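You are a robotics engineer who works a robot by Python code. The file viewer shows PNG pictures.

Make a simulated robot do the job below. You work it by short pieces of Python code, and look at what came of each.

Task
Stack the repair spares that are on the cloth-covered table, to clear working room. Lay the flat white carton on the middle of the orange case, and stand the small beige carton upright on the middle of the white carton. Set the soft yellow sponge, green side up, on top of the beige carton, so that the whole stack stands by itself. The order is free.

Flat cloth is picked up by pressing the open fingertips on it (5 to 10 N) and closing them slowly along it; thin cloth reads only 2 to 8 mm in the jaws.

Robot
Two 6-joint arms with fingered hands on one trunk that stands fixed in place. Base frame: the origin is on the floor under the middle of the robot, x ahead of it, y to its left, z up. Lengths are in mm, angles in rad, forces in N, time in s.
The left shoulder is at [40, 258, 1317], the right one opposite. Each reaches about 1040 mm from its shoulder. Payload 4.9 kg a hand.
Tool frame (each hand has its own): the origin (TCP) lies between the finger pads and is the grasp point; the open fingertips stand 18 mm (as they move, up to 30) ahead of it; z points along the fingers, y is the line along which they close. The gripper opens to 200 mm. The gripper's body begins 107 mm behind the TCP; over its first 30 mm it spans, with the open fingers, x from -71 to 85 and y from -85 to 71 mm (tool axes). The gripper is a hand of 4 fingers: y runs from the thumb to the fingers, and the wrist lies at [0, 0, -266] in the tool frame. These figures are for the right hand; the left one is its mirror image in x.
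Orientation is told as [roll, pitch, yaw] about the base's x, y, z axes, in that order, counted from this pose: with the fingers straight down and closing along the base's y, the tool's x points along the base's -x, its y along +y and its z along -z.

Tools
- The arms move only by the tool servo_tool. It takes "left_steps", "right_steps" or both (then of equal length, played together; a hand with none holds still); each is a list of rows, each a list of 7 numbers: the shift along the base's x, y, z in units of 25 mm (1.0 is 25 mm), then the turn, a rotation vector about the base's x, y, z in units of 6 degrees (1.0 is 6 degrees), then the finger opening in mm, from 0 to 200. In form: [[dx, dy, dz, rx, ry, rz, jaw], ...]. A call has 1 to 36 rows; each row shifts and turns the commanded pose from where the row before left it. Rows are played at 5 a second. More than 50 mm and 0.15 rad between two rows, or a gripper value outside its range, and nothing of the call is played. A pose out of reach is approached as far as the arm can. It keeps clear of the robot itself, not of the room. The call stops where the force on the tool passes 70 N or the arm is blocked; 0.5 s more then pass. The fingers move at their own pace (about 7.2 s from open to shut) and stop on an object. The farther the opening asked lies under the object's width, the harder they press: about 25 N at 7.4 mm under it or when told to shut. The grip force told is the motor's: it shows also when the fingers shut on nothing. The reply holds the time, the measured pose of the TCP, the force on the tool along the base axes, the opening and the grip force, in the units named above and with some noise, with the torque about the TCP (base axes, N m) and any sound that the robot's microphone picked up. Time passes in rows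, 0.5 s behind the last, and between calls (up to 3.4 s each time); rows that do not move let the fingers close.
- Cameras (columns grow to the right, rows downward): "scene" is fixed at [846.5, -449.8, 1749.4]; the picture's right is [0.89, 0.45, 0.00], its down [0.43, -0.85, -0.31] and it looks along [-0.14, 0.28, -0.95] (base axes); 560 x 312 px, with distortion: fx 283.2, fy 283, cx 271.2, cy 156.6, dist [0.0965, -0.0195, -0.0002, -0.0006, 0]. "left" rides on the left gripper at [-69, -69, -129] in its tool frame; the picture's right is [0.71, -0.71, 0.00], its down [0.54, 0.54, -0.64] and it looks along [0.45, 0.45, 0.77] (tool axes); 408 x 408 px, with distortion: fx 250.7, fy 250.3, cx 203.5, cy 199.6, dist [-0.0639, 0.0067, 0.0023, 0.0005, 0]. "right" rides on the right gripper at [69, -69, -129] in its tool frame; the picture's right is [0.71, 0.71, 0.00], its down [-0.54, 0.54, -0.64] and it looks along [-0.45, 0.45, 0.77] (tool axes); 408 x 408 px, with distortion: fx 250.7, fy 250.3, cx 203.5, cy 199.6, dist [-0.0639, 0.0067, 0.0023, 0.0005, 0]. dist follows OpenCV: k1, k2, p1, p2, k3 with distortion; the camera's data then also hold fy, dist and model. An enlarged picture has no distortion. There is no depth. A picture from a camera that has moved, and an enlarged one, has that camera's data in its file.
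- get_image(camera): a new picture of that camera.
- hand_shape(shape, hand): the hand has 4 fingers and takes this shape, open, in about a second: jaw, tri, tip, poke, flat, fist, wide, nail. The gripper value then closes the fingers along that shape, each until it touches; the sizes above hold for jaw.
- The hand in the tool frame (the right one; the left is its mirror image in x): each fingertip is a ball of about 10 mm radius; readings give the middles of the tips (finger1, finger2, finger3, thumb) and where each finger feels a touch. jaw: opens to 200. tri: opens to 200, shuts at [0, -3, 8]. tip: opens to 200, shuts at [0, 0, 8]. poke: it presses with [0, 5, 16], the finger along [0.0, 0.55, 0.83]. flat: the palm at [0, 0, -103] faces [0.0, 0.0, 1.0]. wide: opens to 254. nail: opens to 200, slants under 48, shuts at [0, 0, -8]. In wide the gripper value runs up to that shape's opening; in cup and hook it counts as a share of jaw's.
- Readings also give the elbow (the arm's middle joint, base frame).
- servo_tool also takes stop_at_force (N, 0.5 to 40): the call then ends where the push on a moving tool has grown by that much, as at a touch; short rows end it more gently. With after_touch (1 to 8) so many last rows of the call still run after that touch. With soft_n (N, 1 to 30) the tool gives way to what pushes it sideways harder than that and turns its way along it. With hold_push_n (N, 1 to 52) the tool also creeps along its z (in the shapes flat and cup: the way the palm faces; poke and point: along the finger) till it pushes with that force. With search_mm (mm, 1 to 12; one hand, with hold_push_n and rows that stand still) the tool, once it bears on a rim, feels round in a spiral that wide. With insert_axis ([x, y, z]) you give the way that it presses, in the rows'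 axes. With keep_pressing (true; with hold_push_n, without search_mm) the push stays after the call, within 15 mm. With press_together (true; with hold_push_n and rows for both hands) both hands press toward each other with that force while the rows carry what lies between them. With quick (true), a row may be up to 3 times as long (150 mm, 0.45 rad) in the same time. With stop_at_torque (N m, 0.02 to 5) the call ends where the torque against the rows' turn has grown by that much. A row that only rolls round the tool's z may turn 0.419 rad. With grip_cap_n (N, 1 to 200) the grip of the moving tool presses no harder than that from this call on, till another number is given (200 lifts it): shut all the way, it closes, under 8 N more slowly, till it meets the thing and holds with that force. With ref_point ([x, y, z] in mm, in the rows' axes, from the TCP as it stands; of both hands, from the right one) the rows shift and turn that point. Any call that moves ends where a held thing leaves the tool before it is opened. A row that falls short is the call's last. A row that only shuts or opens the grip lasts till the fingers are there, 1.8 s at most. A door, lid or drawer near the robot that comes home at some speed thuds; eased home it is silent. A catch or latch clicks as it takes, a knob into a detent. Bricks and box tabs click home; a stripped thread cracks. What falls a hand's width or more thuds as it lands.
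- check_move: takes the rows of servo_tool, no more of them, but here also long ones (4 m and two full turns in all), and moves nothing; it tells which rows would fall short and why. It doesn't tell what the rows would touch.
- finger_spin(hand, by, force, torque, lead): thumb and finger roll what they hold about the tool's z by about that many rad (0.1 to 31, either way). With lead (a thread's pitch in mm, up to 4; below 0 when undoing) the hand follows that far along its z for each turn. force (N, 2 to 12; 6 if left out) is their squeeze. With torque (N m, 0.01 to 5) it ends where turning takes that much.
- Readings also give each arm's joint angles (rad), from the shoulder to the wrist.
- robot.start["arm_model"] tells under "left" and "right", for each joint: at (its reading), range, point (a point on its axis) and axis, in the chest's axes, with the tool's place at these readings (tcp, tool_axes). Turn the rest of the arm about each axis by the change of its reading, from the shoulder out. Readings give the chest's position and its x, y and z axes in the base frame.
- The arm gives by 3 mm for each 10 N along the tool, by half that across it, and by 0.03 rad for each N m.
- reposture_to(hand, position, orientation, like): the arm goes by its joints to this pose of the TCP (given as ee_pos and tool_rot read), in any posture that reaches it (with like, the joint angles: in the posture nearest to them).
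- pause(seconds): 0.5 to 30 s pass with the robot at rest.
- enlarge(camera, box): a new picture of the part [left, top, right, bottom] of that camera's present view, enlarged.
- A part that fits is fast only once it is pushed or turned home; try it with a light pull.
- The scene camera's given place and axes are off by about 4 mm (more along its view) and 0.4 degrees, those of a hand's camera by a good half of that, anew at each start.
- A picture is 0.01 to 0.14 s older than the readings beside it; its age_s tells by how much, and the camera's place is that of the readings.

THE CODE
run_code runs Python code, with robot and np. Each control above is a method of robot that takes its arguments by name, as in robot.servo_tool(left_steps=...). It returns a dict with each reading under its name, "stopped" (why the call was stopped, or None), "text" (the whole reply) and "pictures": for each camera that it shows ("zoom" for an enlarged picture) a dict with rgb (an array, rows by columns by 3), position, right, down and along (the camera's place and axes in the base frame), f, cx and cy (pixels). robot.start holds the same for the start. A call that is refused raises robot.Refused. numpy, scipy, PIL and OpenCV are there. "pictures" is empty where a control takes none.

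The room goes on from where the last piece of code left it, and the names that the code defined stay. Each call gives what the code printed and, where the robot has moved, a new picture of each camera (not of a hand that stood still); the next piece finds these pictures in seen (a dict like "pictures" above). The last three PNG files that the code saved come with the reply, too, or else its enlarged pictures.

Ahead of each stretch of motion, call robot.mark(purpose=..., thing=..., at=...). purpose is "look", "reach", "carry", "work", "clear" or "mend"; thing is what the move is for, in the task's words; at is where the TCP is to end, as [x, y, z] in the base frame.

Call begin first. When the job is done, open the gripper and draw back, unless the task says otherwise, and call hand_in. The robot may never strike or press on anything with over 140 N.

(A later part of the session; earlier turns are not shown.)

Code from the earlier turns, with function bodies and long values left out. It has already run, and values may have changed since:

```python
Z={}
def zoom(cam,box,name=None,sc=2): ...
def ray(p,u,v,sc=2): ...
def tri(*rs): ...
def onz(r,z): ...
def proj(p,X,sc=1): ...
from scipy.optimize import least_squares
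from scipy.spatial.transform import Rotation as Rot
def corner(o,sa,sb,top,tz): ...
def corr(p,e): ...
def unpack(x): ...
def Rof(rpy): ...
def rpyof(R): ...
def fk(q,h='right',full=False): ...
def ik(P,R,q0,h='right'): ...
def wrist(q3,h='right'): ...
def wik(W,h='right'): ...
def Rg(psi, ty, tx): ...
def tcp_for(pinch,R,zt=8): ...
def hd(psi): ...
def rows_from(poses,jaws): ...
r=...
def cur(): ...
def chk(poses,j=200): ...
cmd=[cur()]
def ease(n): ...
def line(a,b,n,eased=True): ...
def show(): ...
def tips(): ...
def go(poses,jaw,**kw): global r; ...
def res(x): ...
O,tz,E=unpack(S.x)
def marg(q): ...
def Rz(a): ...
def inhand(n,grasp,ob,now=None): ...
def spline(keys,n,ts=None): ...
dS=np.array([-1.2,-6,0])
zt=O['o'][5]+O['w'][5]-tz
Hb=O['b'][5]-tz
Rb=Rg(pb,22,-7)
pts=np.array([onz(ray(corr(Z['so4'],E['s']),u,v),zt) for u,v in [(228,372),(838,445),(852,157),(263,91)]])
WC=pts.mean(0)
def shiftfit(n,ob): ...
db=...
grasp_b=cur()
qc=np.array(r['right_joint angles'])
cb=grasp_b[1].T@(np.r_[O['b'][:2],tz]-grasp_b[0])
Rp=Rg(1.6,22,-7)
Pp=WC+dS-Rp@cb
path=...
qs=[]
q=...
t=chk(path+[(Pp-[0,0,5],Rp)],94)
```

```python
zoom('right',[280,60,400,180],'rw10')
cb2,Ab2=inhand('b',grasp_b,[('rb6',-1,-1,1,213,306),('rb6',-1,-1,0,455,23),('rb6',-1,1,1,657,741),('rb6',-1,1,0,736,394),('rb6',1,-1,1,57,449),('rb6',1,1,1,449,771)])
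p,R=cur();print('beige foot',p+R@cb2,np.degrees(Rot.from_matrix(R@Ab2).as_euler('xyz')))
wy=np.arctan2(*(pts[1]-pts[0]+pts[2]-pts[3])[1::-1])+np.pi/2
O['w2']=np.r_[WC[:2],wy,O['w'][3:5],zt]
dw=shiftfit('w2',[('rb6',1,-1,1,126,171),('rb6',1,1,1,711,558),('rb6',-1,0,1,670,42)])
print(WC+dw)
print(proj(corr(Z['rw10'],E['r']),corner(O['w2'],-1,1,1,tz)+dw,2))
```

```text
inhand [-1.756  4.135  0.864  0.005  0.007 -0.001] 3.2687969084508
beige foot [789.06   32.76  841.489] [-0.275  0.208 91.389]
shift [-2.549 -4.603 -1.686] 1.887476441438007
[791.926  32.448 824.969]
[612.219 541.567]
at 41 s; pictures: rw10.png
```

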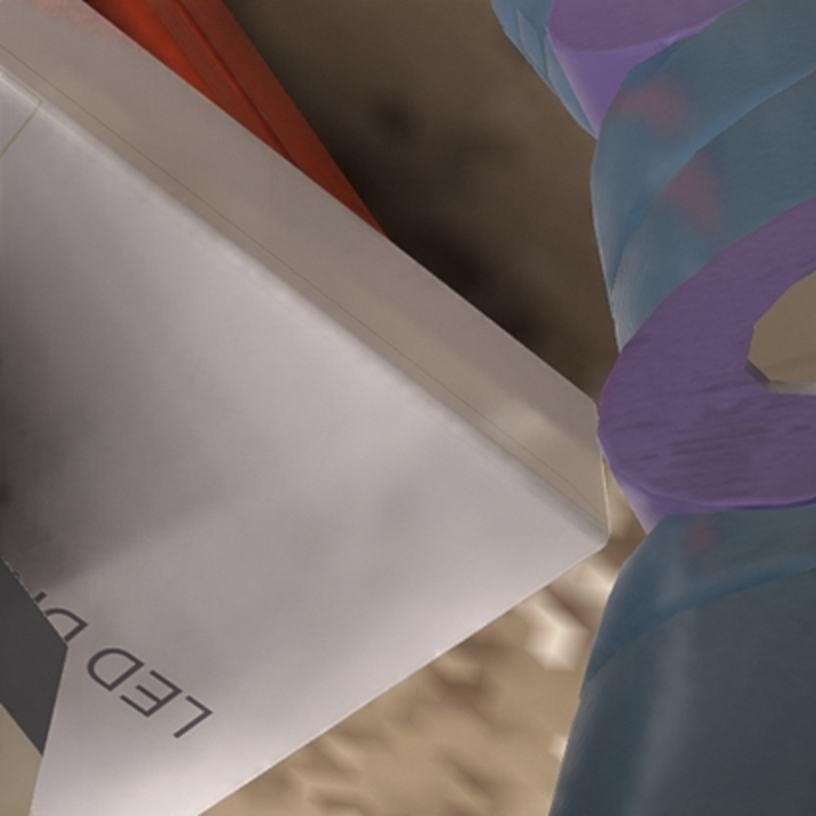

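```python
p0,R0c=cmd[0]
path=[(p0+d,R0c) for d in ([0,0,0],[1,0,-4],[2,0,-8],[2.7,0,-11],[2.7,0,-13],[2.7,0,-14.5],[2.7,0,-16],[2.7,0,-17.5],[2.7,0,-19],[2.7,0,-20.5],[2.7,0,-22])]
robot.mark(purpose='carry',thing='small beige carton',at=(p0+[2.7,0,-16.5]).tolist())
go(path,94,stop_at_force=2.5);print(tips());p,R=cur();print(p+R@cb2)
```

```text
time: 42.9
right_ee_pos: [791.9, 26.4, 906.9]
right_tool_rot: [-0.13, -0.38, 1.647]
right_wrist_force: [0.1, -0.1, 0.9]
right_ft_torque: [-0.01, 0.07, 0.06]
right_grip_width: 98.6
right_gripper_force: 10.0
right_shape: tip
right_fingertips: [[114.3, -0.1, 6.1], [0.2, 59.0, 7.8], [-115.6, -0.4, 6.5], [-0.1, -58.2, 8.8]]
right_touch: [-, [0.3, 51.6, 9.2], -, [0.4, -51.6, 6.9]]
right_joint angles: [1.11, -0.25, 0.0, 0.443, 0.747, -1.655, -2.505]
right_elbow: [378.4, -166.9, 1184.8]
right joints allow a turn about the tool's z of: [5.411, -0.349]
stopped in row 9 (right hand): the force on the tool changed by as much as was asked; the commanded pose now lies on the row's line, as far along as the tool got
[[800.698 -77.138 858.899]
 [734.156  27.527 892.541]
 [784.782 135.901 943.841]
 [850.538  31.41  905.84 ]]
[790.089  32.055 825.691]
at 43 s; pictures: scene, right
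```

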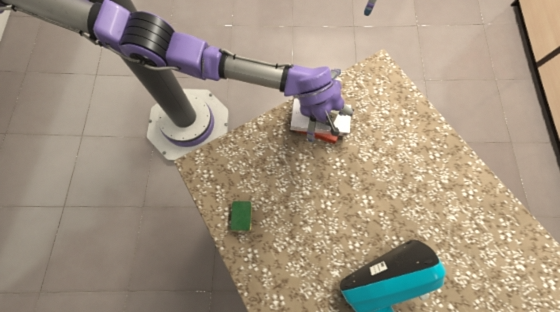

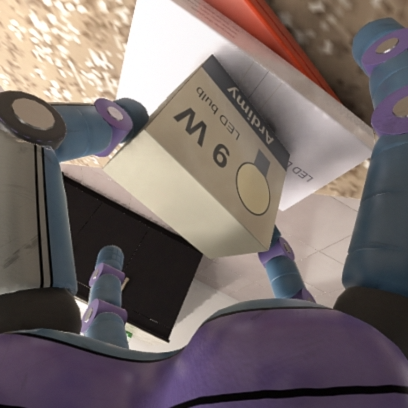

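```python
qc=np.array(r['right_joint angles']);p,R=cur();BF=p+R@cb2
ps=O['s'][2];Rs=Rg(ps,4,-5);Ps=tcp_for(np.r_[O['s'][:2]+[-2,-1.5],tz+19.5],Rs)
k1=(p+[0,-22,48],R)
up=line((p,R),k1,4,False)
trav=spline([k1,(p+[-8,-110,66],Rg(1.5,20,-7)),(np.array([740,-280,925.]),Rg(.9,11,-6)),(Ps+[0,0,55],Rs)],19)
path=[(p,R)]+up+trav[1:]
qs=[];q=qc
for k in path: q,e=ik(*k,q);qs.append(q)
t=chk(path+[(Ps,Rs)],130);print(np.array([marg(q) for q in qs]),np.array([q[3] for q in qs]),np.array([q[5] for q in qs]),t)
print(np.abs(np.array(rows_from(path,[0]*40))).max(0))
if t.startswith('every'):
    robot.mark(purpose='clear',thing='small beige carton',at=k1[0].tolist())
    go([(p,R)]+up,130);print(tips())
    if not r['stopped'] and tips()[1,2]>BF[2]+Hb+10:
        robot.mark(purpose='reach',thing='soft yellow sponge',at=Ps.tolist())
        go(trav,[130]*10+[122]*9);print(cmd[0][0],tips())
        zoom('right',[130,40,325,235],'rs3');zoom('scene',[265,80,381,145],'so6')
```

```text
[0.118 0.118 0.118 0.121 0.125 0.13  0.131 0.137 0.147 0.163 0.184 0.208
 0.232 0.259 0.29  0.322 0.353 0.385 0.416 0.442 0.462 0.478 0.489 0.495
 0.497] [0.456 0.456 0.519 0.569 0.611 0.647 0.66  0.698 0.754 0.82  0.889 0.962
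 1.039 1.11  1.17  1.217 1.25  1.26  1.252 1.235 1.214 1.193 1.174 1.161
 1.157] [-1.663 -1.663 -1.724 -1.778 -1.828 -1.875 -1.886 -1.916 -1.961 -2.016
 -2.072 -2.121 -2.164 -2.197 -2.218 -2.226 -2.224 -2.22  -2.206 -2.183
 -2.157 -2.133 -2.113 -2.1   -2.096] every row is in reach
[0.361 1.425 0.637 0.243 0.216 1.061 0.   ]
time: 45.1
right_ee_pos: [792.8, 3.1, 954.0]
right_tool_rot: [-0.136, -0.382, 1.649]
right_wrist_force: [-1.3, -0.9, -0.3]
right_ft_torque: [0.02, -0.02, -0.01]
right_grip_width: 129.7
right_gripper_force: 0.1
right_shape: tip
right_fingertips: [[144.9, -0.4, -13.1], [0.3, 75.0, 8.4], [-146.2, -0.2, -12.8], [-0.3, -75.3, 7.5]]
right_joint angles: [1.07, -0.229, 0.0, 0.642, 0.841, -1.866, -2.393]
right_elbow: [374.6, -170.4, 1171.4]
right joints allow a turn about the tool's z of: [5.411, -0.524]
[[ 802.308 -135.896  912.078]
 [ 719.338    3.978  936.73 ]
 [ 781.039  133.504 1020.293]
 [ 868.25     8.253  956.69 ]]
time: 49.2
right_ee_pos: [701.5, -402.5, 840.7]
right_tool_rot: [-0.094, -0.062, 0.46]
right_wrist_force: [0.2, -0.6, 0.1]
right_ft_torque: [-0.05, 0.01, 0.01]
right_grip_width: 121.5
right_gripper_force: 0.1
right_shape: tip
right_fingertips: [[146.8, -0.3, -14.6], [-0.1, 71.4, 7.8], [-143.5, 0.0, -10.4], [-0.1, -70.1, 7.2]]
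right_joint angles: [0.641, 0.232, 0.0, 1.145, 0.855, -2.089, -1.422]
right_elbow: [284.6, -344.2, 1043.3]
right joints allow a turn about the tool's z of: [4.363, -1.571]
[ 700.985 -403.307  840.674] [[ 568.928 -466.987  846.14 ]
 [ 671.16  -339.018  826.267]
 [ 828.828 -338.326  859.925]
 [ 732.906 -465.581  840.119]]
at 49 s; pictures: scene, right, rs3.png, so6.png
```

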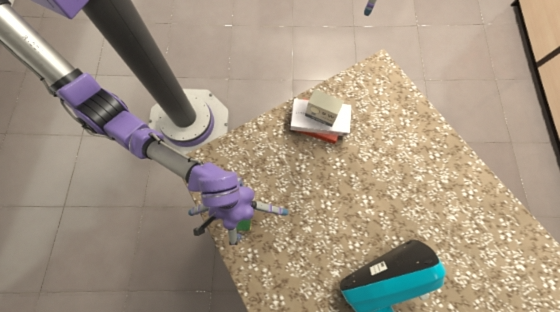

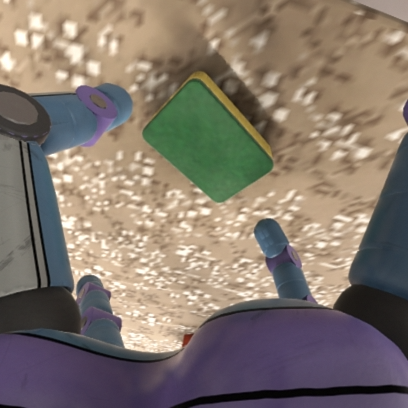

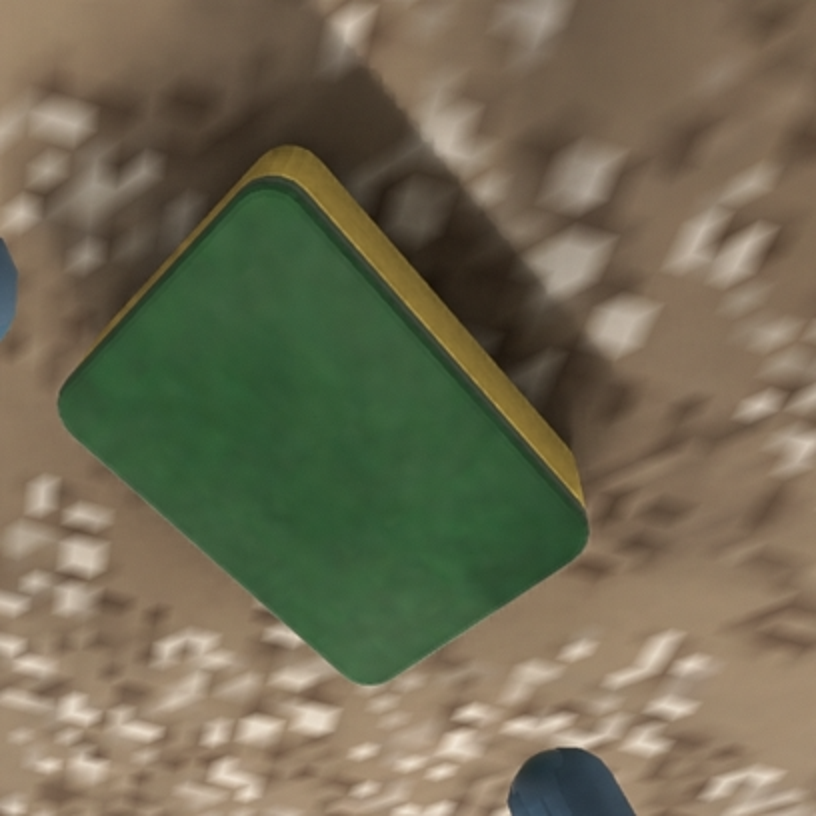

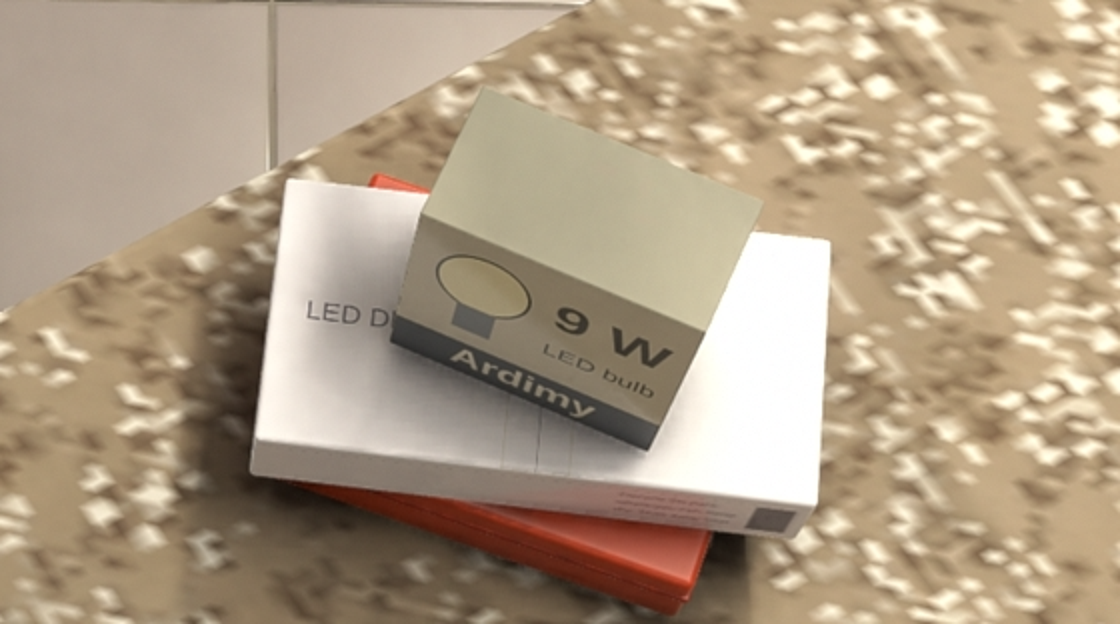

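```python
cam=corr(Z['so6'],E['s'])
bt=np.array([onz(ray(cam,u,v),zt+Hb) for u,v in [(420,213),(705,330),(763,201),(483,86)]])
bf=np.array([onz(ray(cam,u,v),zt) for u,v in [(390,342),(648,451)]])
wt=np.array([onz(ray(cam,u,v),zt) for u,v in [(253,438),(818,505),(831,240),(286,179)]])
print('beige top',bt.mean(0),'foot edge',bf,'white',wt.mean(0))
cam=corr(Z['rs3'],E['r'])
st=np.array([onz(ray(cam,u,v),O['s'][5]-.7) for u,v in [(271,176),(602,541),(366,696),(48,409)]]);print(st,st.mean(0))
qc=np.array(r['right_joint angles'])
for psi,ty,tx in [(1.55,4,-7.5),(1.55,5,-7.5),(1.55,5,-8),(1.5,5,-7.5),(1.5,5,-7)]:
    R=Rg(psi,ty,tx);P=tcp_for(BF+[0,0,Hb+19.5],R)
    for upz in (0,20):
        q2,e=ik(P+[0,0,upz],R,[1.1,-.3,0,.5,.7,-1.8,-2.3]);print(psi,ty,tx,upz,q2,round(e,1),round(marg(q2),3))
```

```text
beige top [793.633  38.092 924.213] foot edge [[742.796   9.459 826.655]
 [846.532  12.084 826.655]] white [794.277  37.306 826.655]
[[ 694.088 -458.601  788.68 ]
 [ 652.619 -374.392  788.68 ]
 [ 711.028 -346.095  788.68 ]
 [ 751.16  -431.987  788.68 ]] [ 702.224 -402.769  788.68 ]
1.55 4 -7.5 0 [ 1.235 -0.366  0.     0.347  0.441 -1.752 -2.242] 0.0 0.027
1.55 4 -7.5 20 [ 1.229 -0.37   0.     0.408  0.472 -1.827 -2.21 ] 0.0 0.022
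1.55 5 -7.5 0 [ 1.211 -0.362  0.     0.39   0.461 -1.771 -2.244] 0.0 0.027
1.55 5 -7.5 20 [ 1.21  -0.366  0.     0.442  0.491 -1.841 -2.213] 0.0 0.023
1.55 5 -8 0 [ 1.185 -0.365  0.     0.436  0.456 -1.788 -2.239] 0.0 0.019
1.55 5 -8 20 [ 1.188 -0.369  0.     0.48   0.486 -1.853 -2.21 ] 0.0 0.016
1.5 5 -7.5 0 [ 1.206 -0.365  0.     0.399  0.451 -1.775 -2.19 ] 0.0 0.023
1.5 5 -7.5 20 [ 1.206 -0.369  0.     0.449  0.482 -1.843 -2.161] 0.0 0.019
1.5 5 -7 0 [ 1.236 -0.362  0.     0.346  0.456 -1.752 -2.197] 0.0 0.032
1.5 5 -7 20 [ 1.23  -0.366  0.     0.407  0.487 -1.827 -2.165] 0.0 0.027
at 49 s; pictures: none, as the robot has not moved
```

```python
O['s'][:2]=st.mean(0)[:2]
Ps=tcp_for(np.r_[O['s'][:2],tz+19],Rs)
robot.mark(purpose='reach',thing='soft yellow sponge',at=Ps.tolist())
go(line(cmd[0],(Ps,Rs),6),[122,122,119,116,113,110]);print(Ps,tips())
if not r['stopped']: go([cmd[0]]*3,82,grip_cap_n=5);print(tips())
zoom('right',[115,70,335,290],'rs4')
```

```text
time: 50.9
right_ee_pos: [702.8, -402.5, 785.1]
right_tool_rot: [-0.093, -0.065, 0.46]
right_wrist_force: [0.6, -0.6, 2.8]
right_ft_torque: [0.12, 0.05, 0.01]
right_grip_width: 108.9
right_gripper_force: 0.1
right_shape: tip
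right_fingertips: [[142.9, 0.0, -10.6], [0.2, 62.5, 8.8], [-145.4, -0.5, -12.8], [0.6, -64.8, 8.3]]
right_touch: [-, [5.9, 63.3, 19.1], -, -]
right_joint angles: [0.63, 0.216, 0.0, 1.031, 0.745, -1.906, -1.529]
right_elbow: [281.3, -337.7, 1040.9]
right joints allow a turn about the tool's z of: [4.538, -1.396]
[ 701.418 -402.387  785.174] [[ 573.973 -465.229  786.35 ]
 [ 676.205 -347.14   770.552]
 [ 831.76  -337.836  807.308]
 [ 731.38  -461.205  782.819]]
time: 52.2
right_ee_pos: [702.4, -401.5, 784.3]
right_tool_rot: [-0.094, -0.063, 0.461]
right_wrist_force: [0.1, 0.0, 0.4]
right_mean force: [0.06, -0.09, 0.44]
right_ft_torque: [-0.02, 0.01, -0.02]
right_grip_width: 83.5
right_gripper_force: 5.2
right_shape: tip
right_fingertips: [[132.5, -0.5, -1.3], [0.3, 48.9, 7.7], [-128.4, 0.4, -1.4], [0.5, -49.7, 7.2]]
right_joint angles: [0.628, 0.215, 0.0, 1.031, 0.742, -1.904, -1.529]
right_elbow: [281.0, -338.4, 1039.0]
right joints allow a turn about the tool's z of: [4.538, -1.396]
[[ 584.059 -460.699  777.297]
 [ 681.488 -358.335  772.05 ]
 [ 816.856 -344.059  793.737]
 [ 724.406 -446.572  781.77 ]]
at 52 s; pictures: scene, right, rs4.png
```

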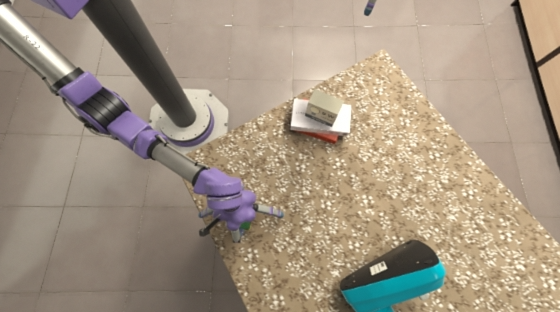

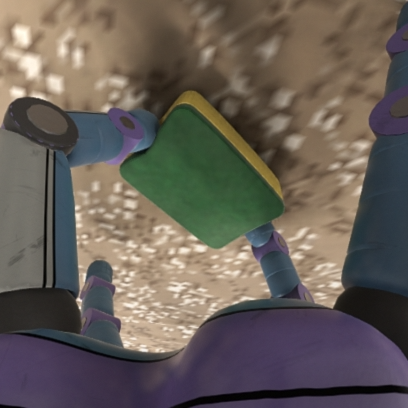

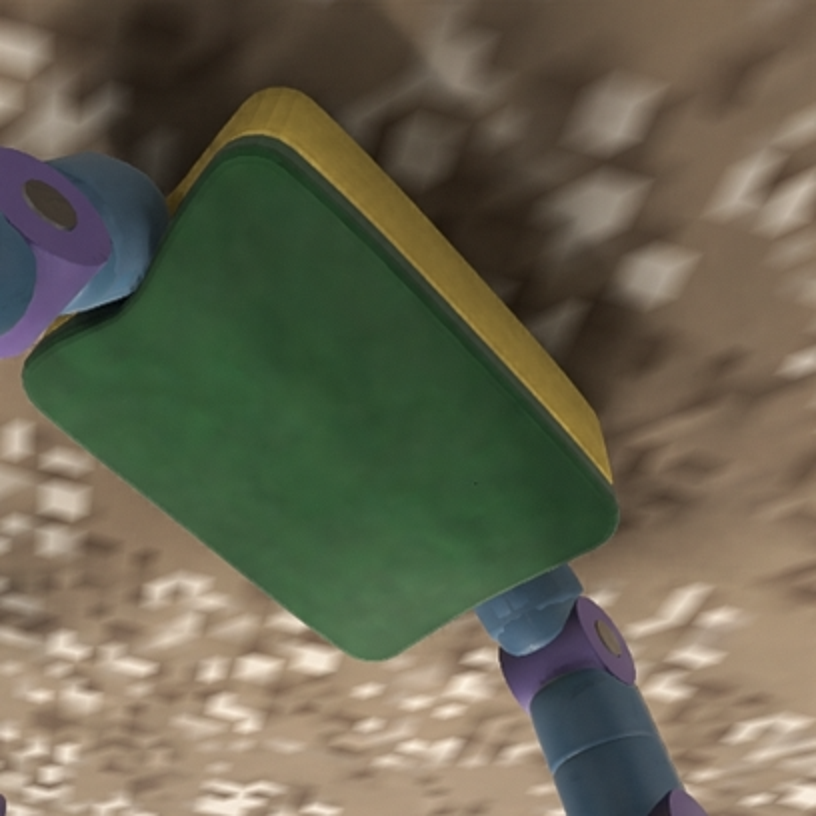

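```python
grasp_s=cur();qc=np.array(r['right_joint angles'])
cs=grasp_s[1].T@(np.r_[O['s'][:2],tz]-grasp_s[0]);print(cs)
Rp=Rg(1.58,5,-7.5);Pp=BF+[0.5,0,Hb]-Rp@cs
path=spline([cmd[0],(cmd[0][0]+[0,5,45],Rs),(np.array([742,-255,Pp[2]+10]),Rg(.95,5,-6)),(Pp+[-8,-110,36],Rg(1.3,5,-7)),(Pp+[0,0,17],Rp)],22)
qs=[];q=qc
for k in path: q,e=ik(*k,q);qs.append(q)
t=chk(path+[(Pp-[0,0,4],Rp)],82);print(np.array([marg(q) for q in qs]),np.array([q[3] for q in qs]),np.array([q[5] for q in qs]),t)
if t.startswith('every'):
    robot.mark(purpose='carry',thing='soft yellow sponge',at=Pp.tolist())
    go(path,82);print(cmd[0][0],tips())
    zoom('right',[115,70,335,290],'rs5');zoom('right',[140,0,380,240],'rs6');zoom('scene',[260,65,390,138],'so7')
```

```text
[ 2.362  1.385 25.964]
[0.476 0.477 0.479 0.482 0.483 0.482 0.471 0.447 0.411 0.365 0.318 0.27
 0.221 0.175 0.135 0.1   0.073 0.053 0.039 0.03  0.026 0.025 0.025] [1.044 1.051 1.071 1.102 1.138 1.178 1.213 1.238 1.247 1.238 1.215 1.179
 1.126 1.059 0.983 0.905 0.83  0.748 0.663 0.58  0.506 0.452 0.431] [-1.909 -1.919 -1.948 -1.996 -2.057 -2.119 -2.19  -2.264 -2.331 -2.378
 -2.396 -2.386 -2.357 -2.312 -2.257 -2.198 -2.138 -2.071 -2.003 -1.938
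 -1.882 -1.842 -1.827] every row is in reach
time: 57.1
right_ee_pos: [789.5, 33.6, 964.7]
right_tool_rot: [-0.128, -0.088, 1.591]
right_wrist_force: [-0.3, 0.3, 0.5]
right_ft_torque: [-0.04, 0.03, 0.03]
right_grip_width: 82.1
right_gripper_force: 0.8
right_shape: tip
right_fingertips: [[144.4, 0.4, -11.4], [0.5, 51.7, 8.9], [-141.8, -1.0, -8.8], [-0.7, -51.0, 8.5]]
right_joint angles: [1.234, -0.363, 0.0, 0.387, 0.487, -1.801, -2.257]
right_elbow: [381.0, -129.0, 1235.6]
right joints allow a turn about the tool's z of: [5.236, -0.698]
[788.558  32.127 966.277] [[ 790.574 -111.238  963.221]
 [ 739.352   33.445  949.289]
 [ 786.531  174.042  985.984]
 [ 841.14    35.51   962.849]]
at 57 s; pictures: scene, right, rs5.png, rs6.png, so7.png
```

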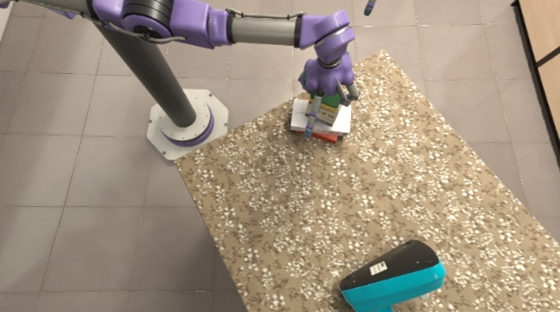

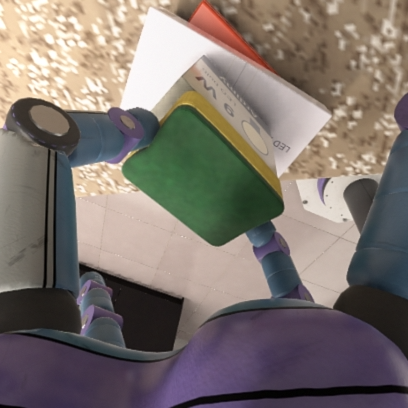

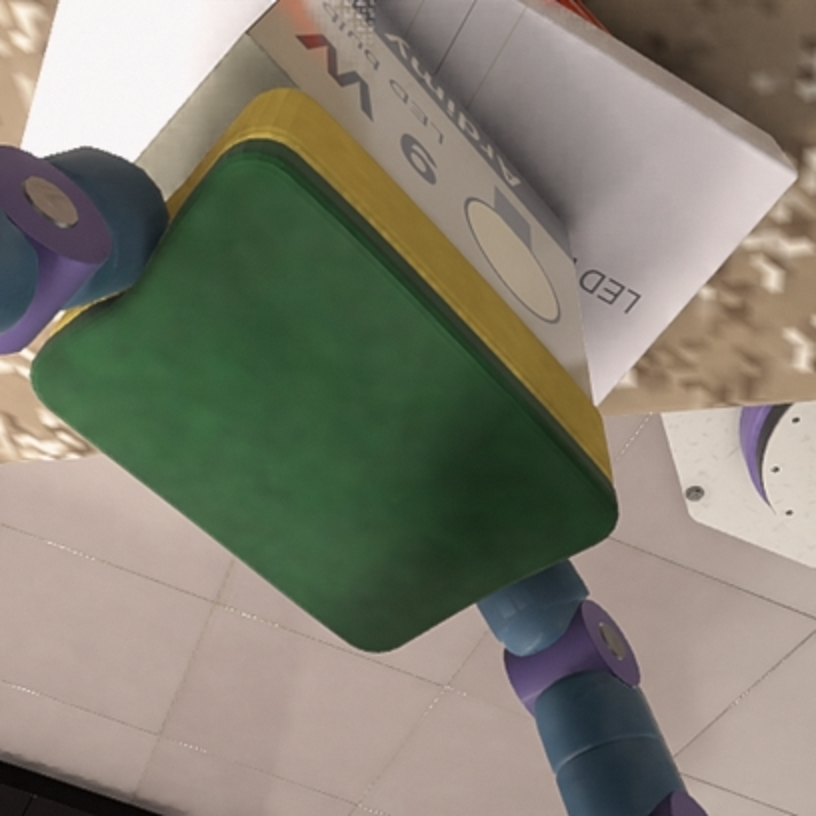

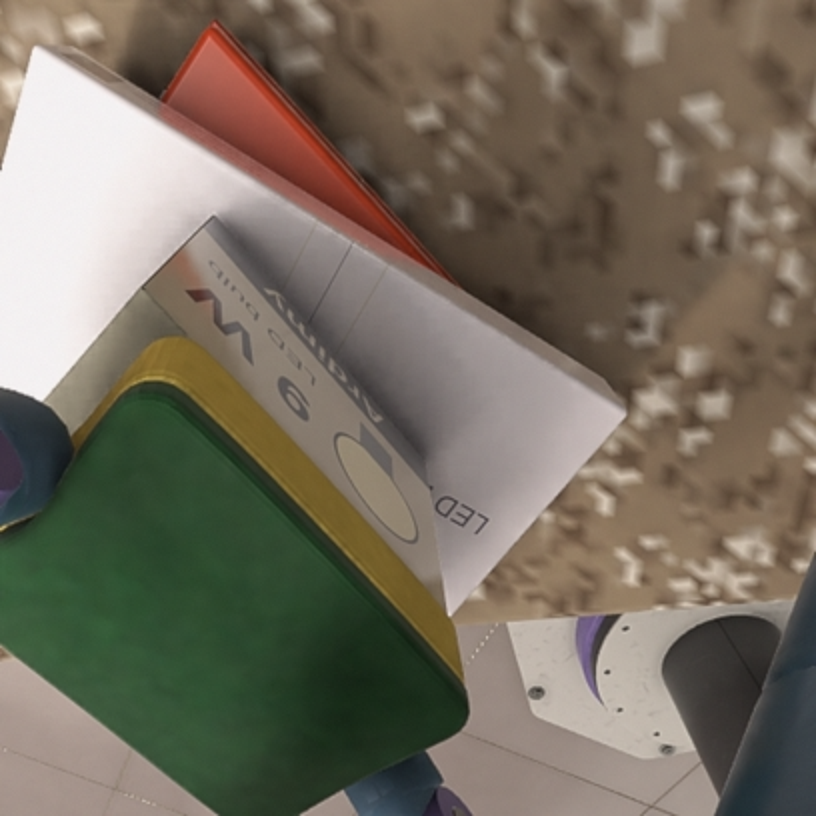

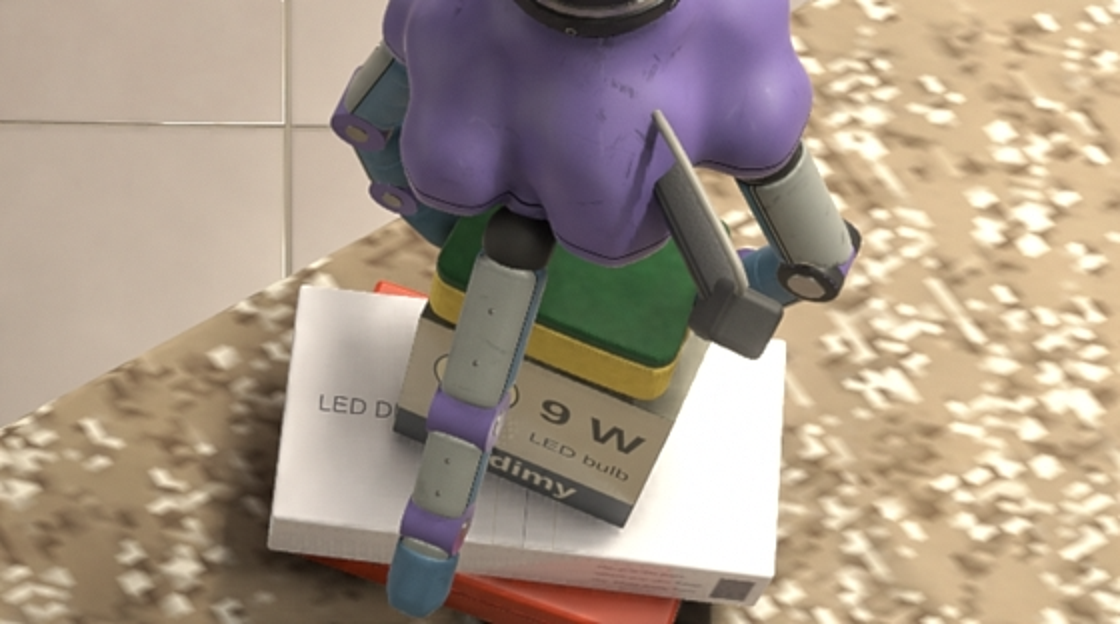

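```python
p,R=cur();by=np.arctan2(*(bf[1]-bf[0])[1::-1])+np.pi/2
O['b2']=np.r_[BF[:2],by,O['b'][3:5],BF[2]+Hb]
d2=onz(ray(corr(Z['rs5'],E['r']),247,34),BF[2]+Hb)-corner(O['b2'],-1,-1,1,tz)
BT=BF+[0,0,Hb]+d2;foot=p+R@cs;d=BT-foot;print(by,d2,BT,foot,d)
if np.linalg.norm(d[:2])<7:
    p0,Rc=cmd[0];dx,dy=d[:2];dz=d[2]+2
    path=[(p0+e,Rc) for e in ([0,0,0],[dx*.4,dy*.4,dz*.25],[dx*.8,dy*.8,dz*.5],[dx,dy,dz*.7],[dx,dy,dz*.86],[dx,dy,dz])]
    print(chk(path,82))
    robot.mark(purpose='carry',thing='soft yellow sponge',at=path[-1][0].tolist())
    go(path,82,stop_at_force=2.5);print(tips())
    zoom('right',[115,70,335,290],'rs7');zoom('scene',[280,75,370,126],'so8')
```

```text
1.5960959649741575 [1.602 0.585 0.   ] [791.691  32.64  923.249] [791.442  33.565 938.665] [  0.249  -0.925 -15.416]
every row is in reach
time: 58.6
right_ee_pos: [790.2, 31.8, 951.6]
right_tool_rot: [-0.128, -0.088, 1.591]
right_wrist_force: [0.4, 0.7, 0.1]
right_ft_torque: [0.01, 0.07, 0.01]
right_grip_width: 82.5
right_gripper_force: 1.5
right_shape: tip
right_fingertips: [[142.1, -0.3, -10.7], [0.1, 50.9, 8.3], [-141.2, 0.4, -8.3], [-0.7, -51.0, 8.5]]
right_touch: [-, [6.0, 51.3, 20.2], -, -]
right_joint angles: [1.237, -0.358, 0.0, 0.349, 0.468, -1.752, -2.279]
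right_elbow: [381.4, -126.6, 1230.8]
right joints allow a turn about the tool's z of: [5.236, -0.698]
[[ 792.01  -110.679  949.721]
 [ 740.762   31.996  936.919]
 [ 785.917  171.677  972.159]
 [ 841.84    33.71   949.749]]
at 59 s; pictures: scene, right, rs7.png, so8.png
```

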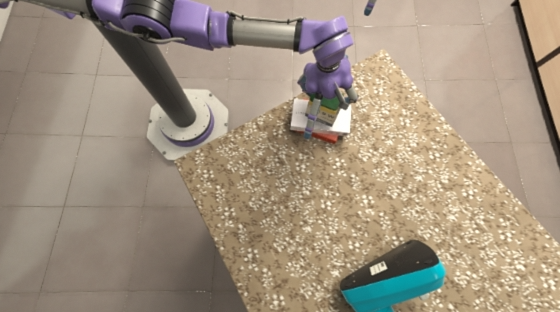

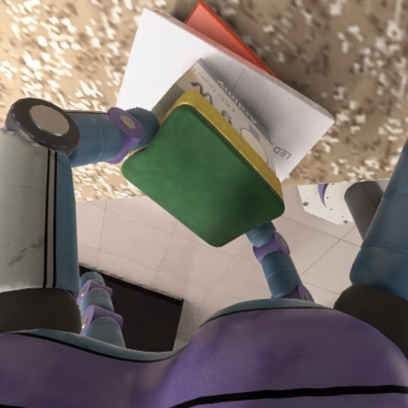

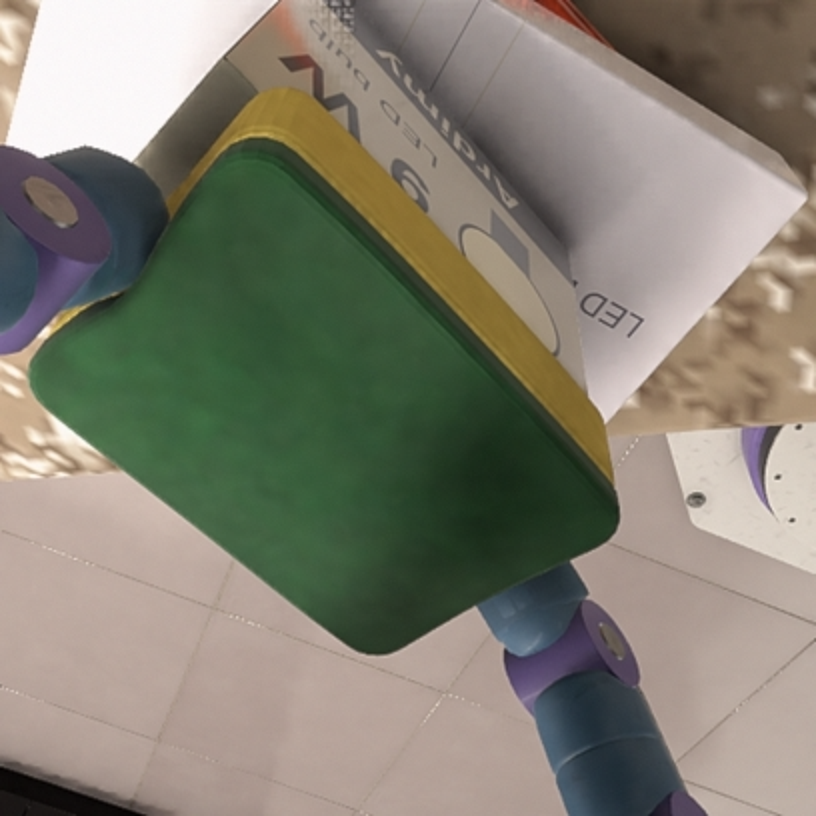

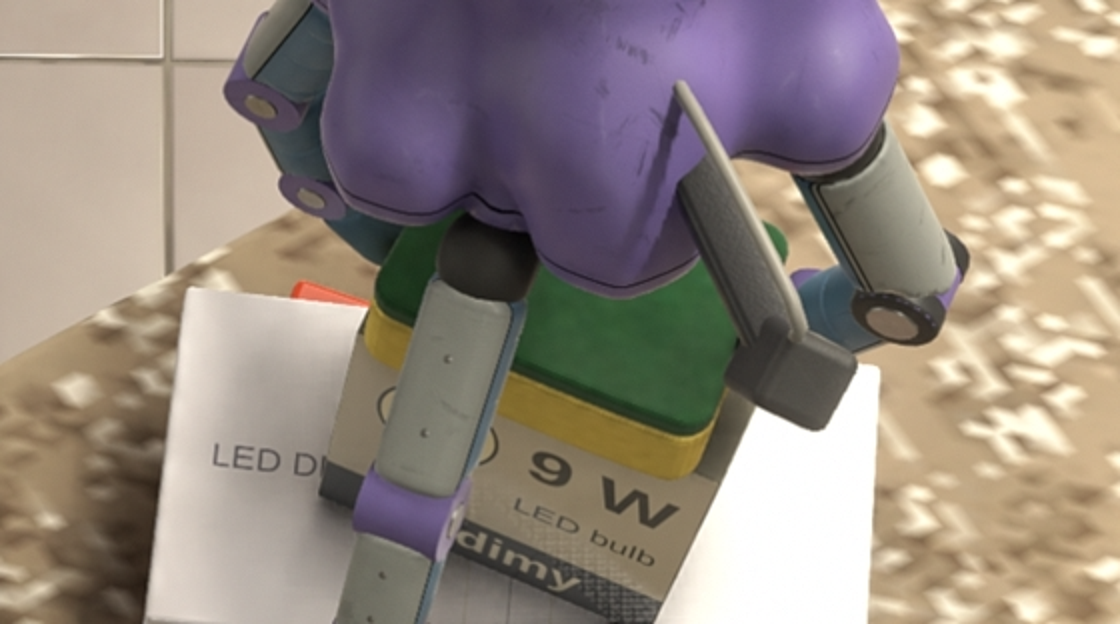

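```python
p,R=cur();qc=np.array(r['right_joint angles'])
a=(p+[0,0,1.5],R);k1=(p+[0,-14,48],R);k2=(p+[-12,-110,105],Rg(1.5,10,-9))
path=[(p,R),a]+spline([a,k1,k2],11)
qs=[];q=qc
for k in path: q,e=ik(*k,q);qs.append(q)
t=chk(path,126);print(np.array([marg(q) for q in qs]),np.array([q[5] for q in qs]),t)
if t.startswith('every'):
    robot.mark(purpose='clear',thing='soft yellow sponge',at=k2[0].tolist())
    go(path,[126]*3+[170]*(len(path)-4));print(tips())
    zoom('right',[60,0,340,280],'rf');zoom('scene',[270,75,380,150],'sf')
```

```text
[0.037 0.037 0.037 0.036 0.034 0.033 0.037 0.042 0.053 0.069 0.09  0.109
 0.124 0.129] [-1.743 -1.75  -1.75  -1.767 -1.815 -1.882 -1.953 -2.036 -2.123 -2.205
 -2.274 -2.324 -2.354 -2.364] every row is in reach
time: 61.7
right_ee_pos: [775.5, -76.4, 1057.4]
right_tool_rot: [-0.165, -0.165, 1.529]
right_wrist_force: [-0.2, 0.1, 0.1]
right_ft_torque: [0.03, -0.02, 0.02]
right_grip_width: 170.1
right_gripper_force: 0.2
right_shape: tip
right_fingertips: [[145.7, 0.0, -13.0], [0.5, 94.2, 7.7], [-145.6, 0.2, -12.9], [0.3, -93.8, 8.5]]
right_joint angles: [1.028, -0.23, 0.0, 1.023, 0.892, -2.37, -2.009]
right_elbow: [369.5, -172.0, 1157.3]
right joints allow a turn about the tool's z of: [4.887, -0.873]
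[[ 767.273 -222.011 1046.118]
 [ 684.062  -69.277 1034.563]
 [ 779.1     65.111 1093.835]
 [ 869.28   -81.773 1064.278]]
at 62 s; pictures: scene, right, rf.png, sf.png
```

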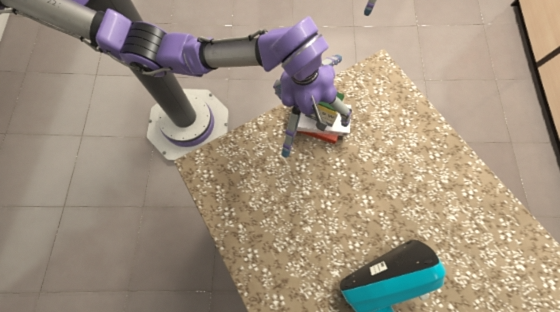

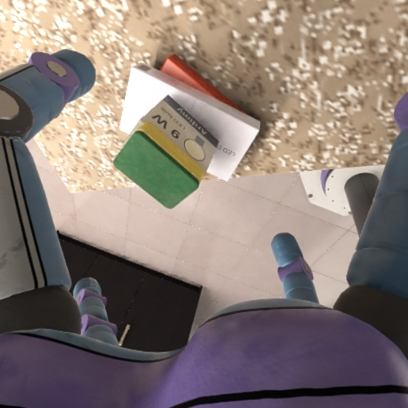

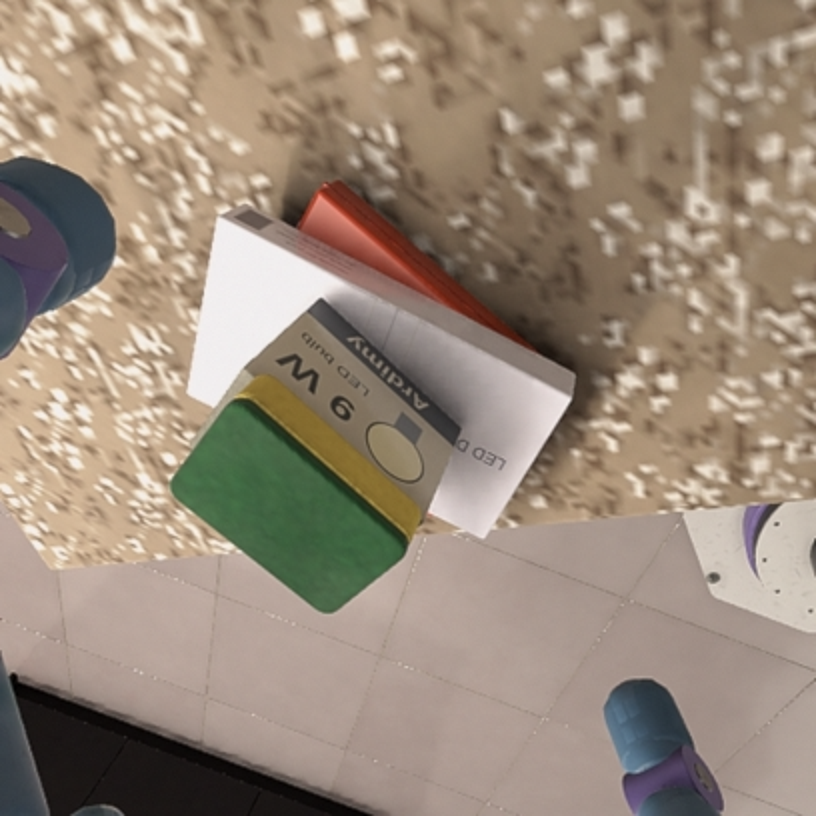

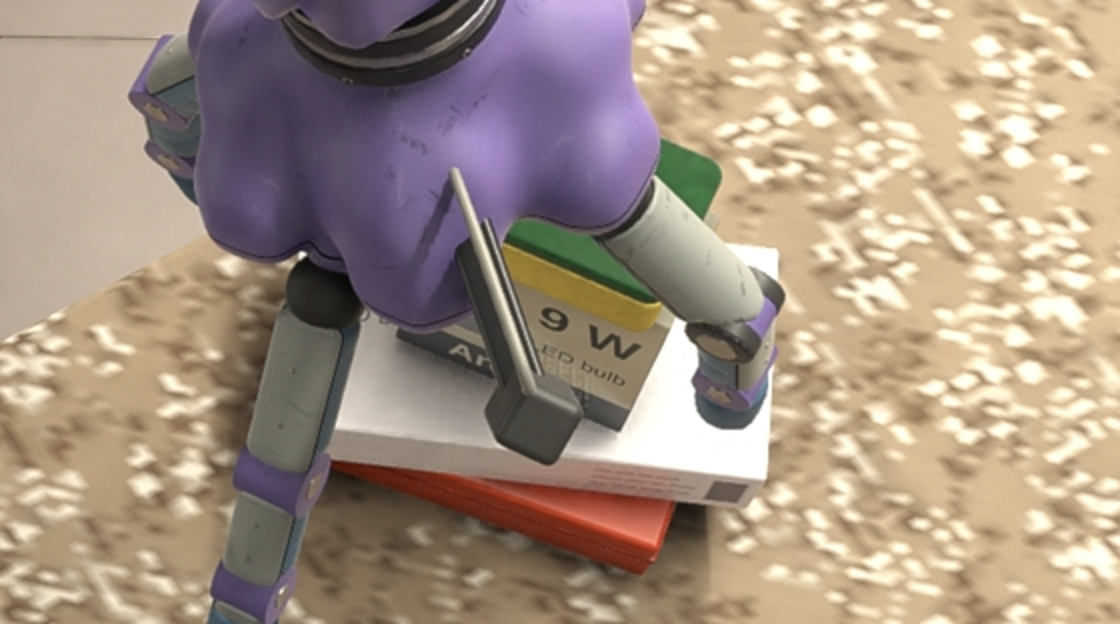

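```python
cam=corr(Z['rf'],E['r']);zb=BF[2]
W=np.array([onz(ray(cam,u,v),zb) for u,v in [(219,215),(573,395),(484,540),(187,393)]])
Bf=np.array([onz(ray(cam,u,v),zb) for u,v in [(322,297),(462,416)]])
Sp=np.array([onz(ray(cam,u,v),zb+Hb+30.5) for u,v in [(239,396),(412,547),(329,619),(166,489)]])
e=Bf[0]-Bf[1];e/=np.linalg.norm(e)
print('white',W.mean(0),'beige',Bf.mean(0)+np.array([-e[1],e[0],0])*O['b'][3]/2,'sponge',Sp.mean(0))
print('case corner shift',onz(ray(corr(Z['sf'],E['s']),645,575),tz)-corner(O['o'],1,-1,0,tz))
```

```text
white [791.349  31.992 825.691] beige [791.868  30.739 825.691] sponge [789.458  30.664 953.749]
case corner shift [0.446 1.667 0.   ]
at 62 s; pictures: none, as the robot has not moved
```

Request:
hand_in()

```text
Handed in.
```

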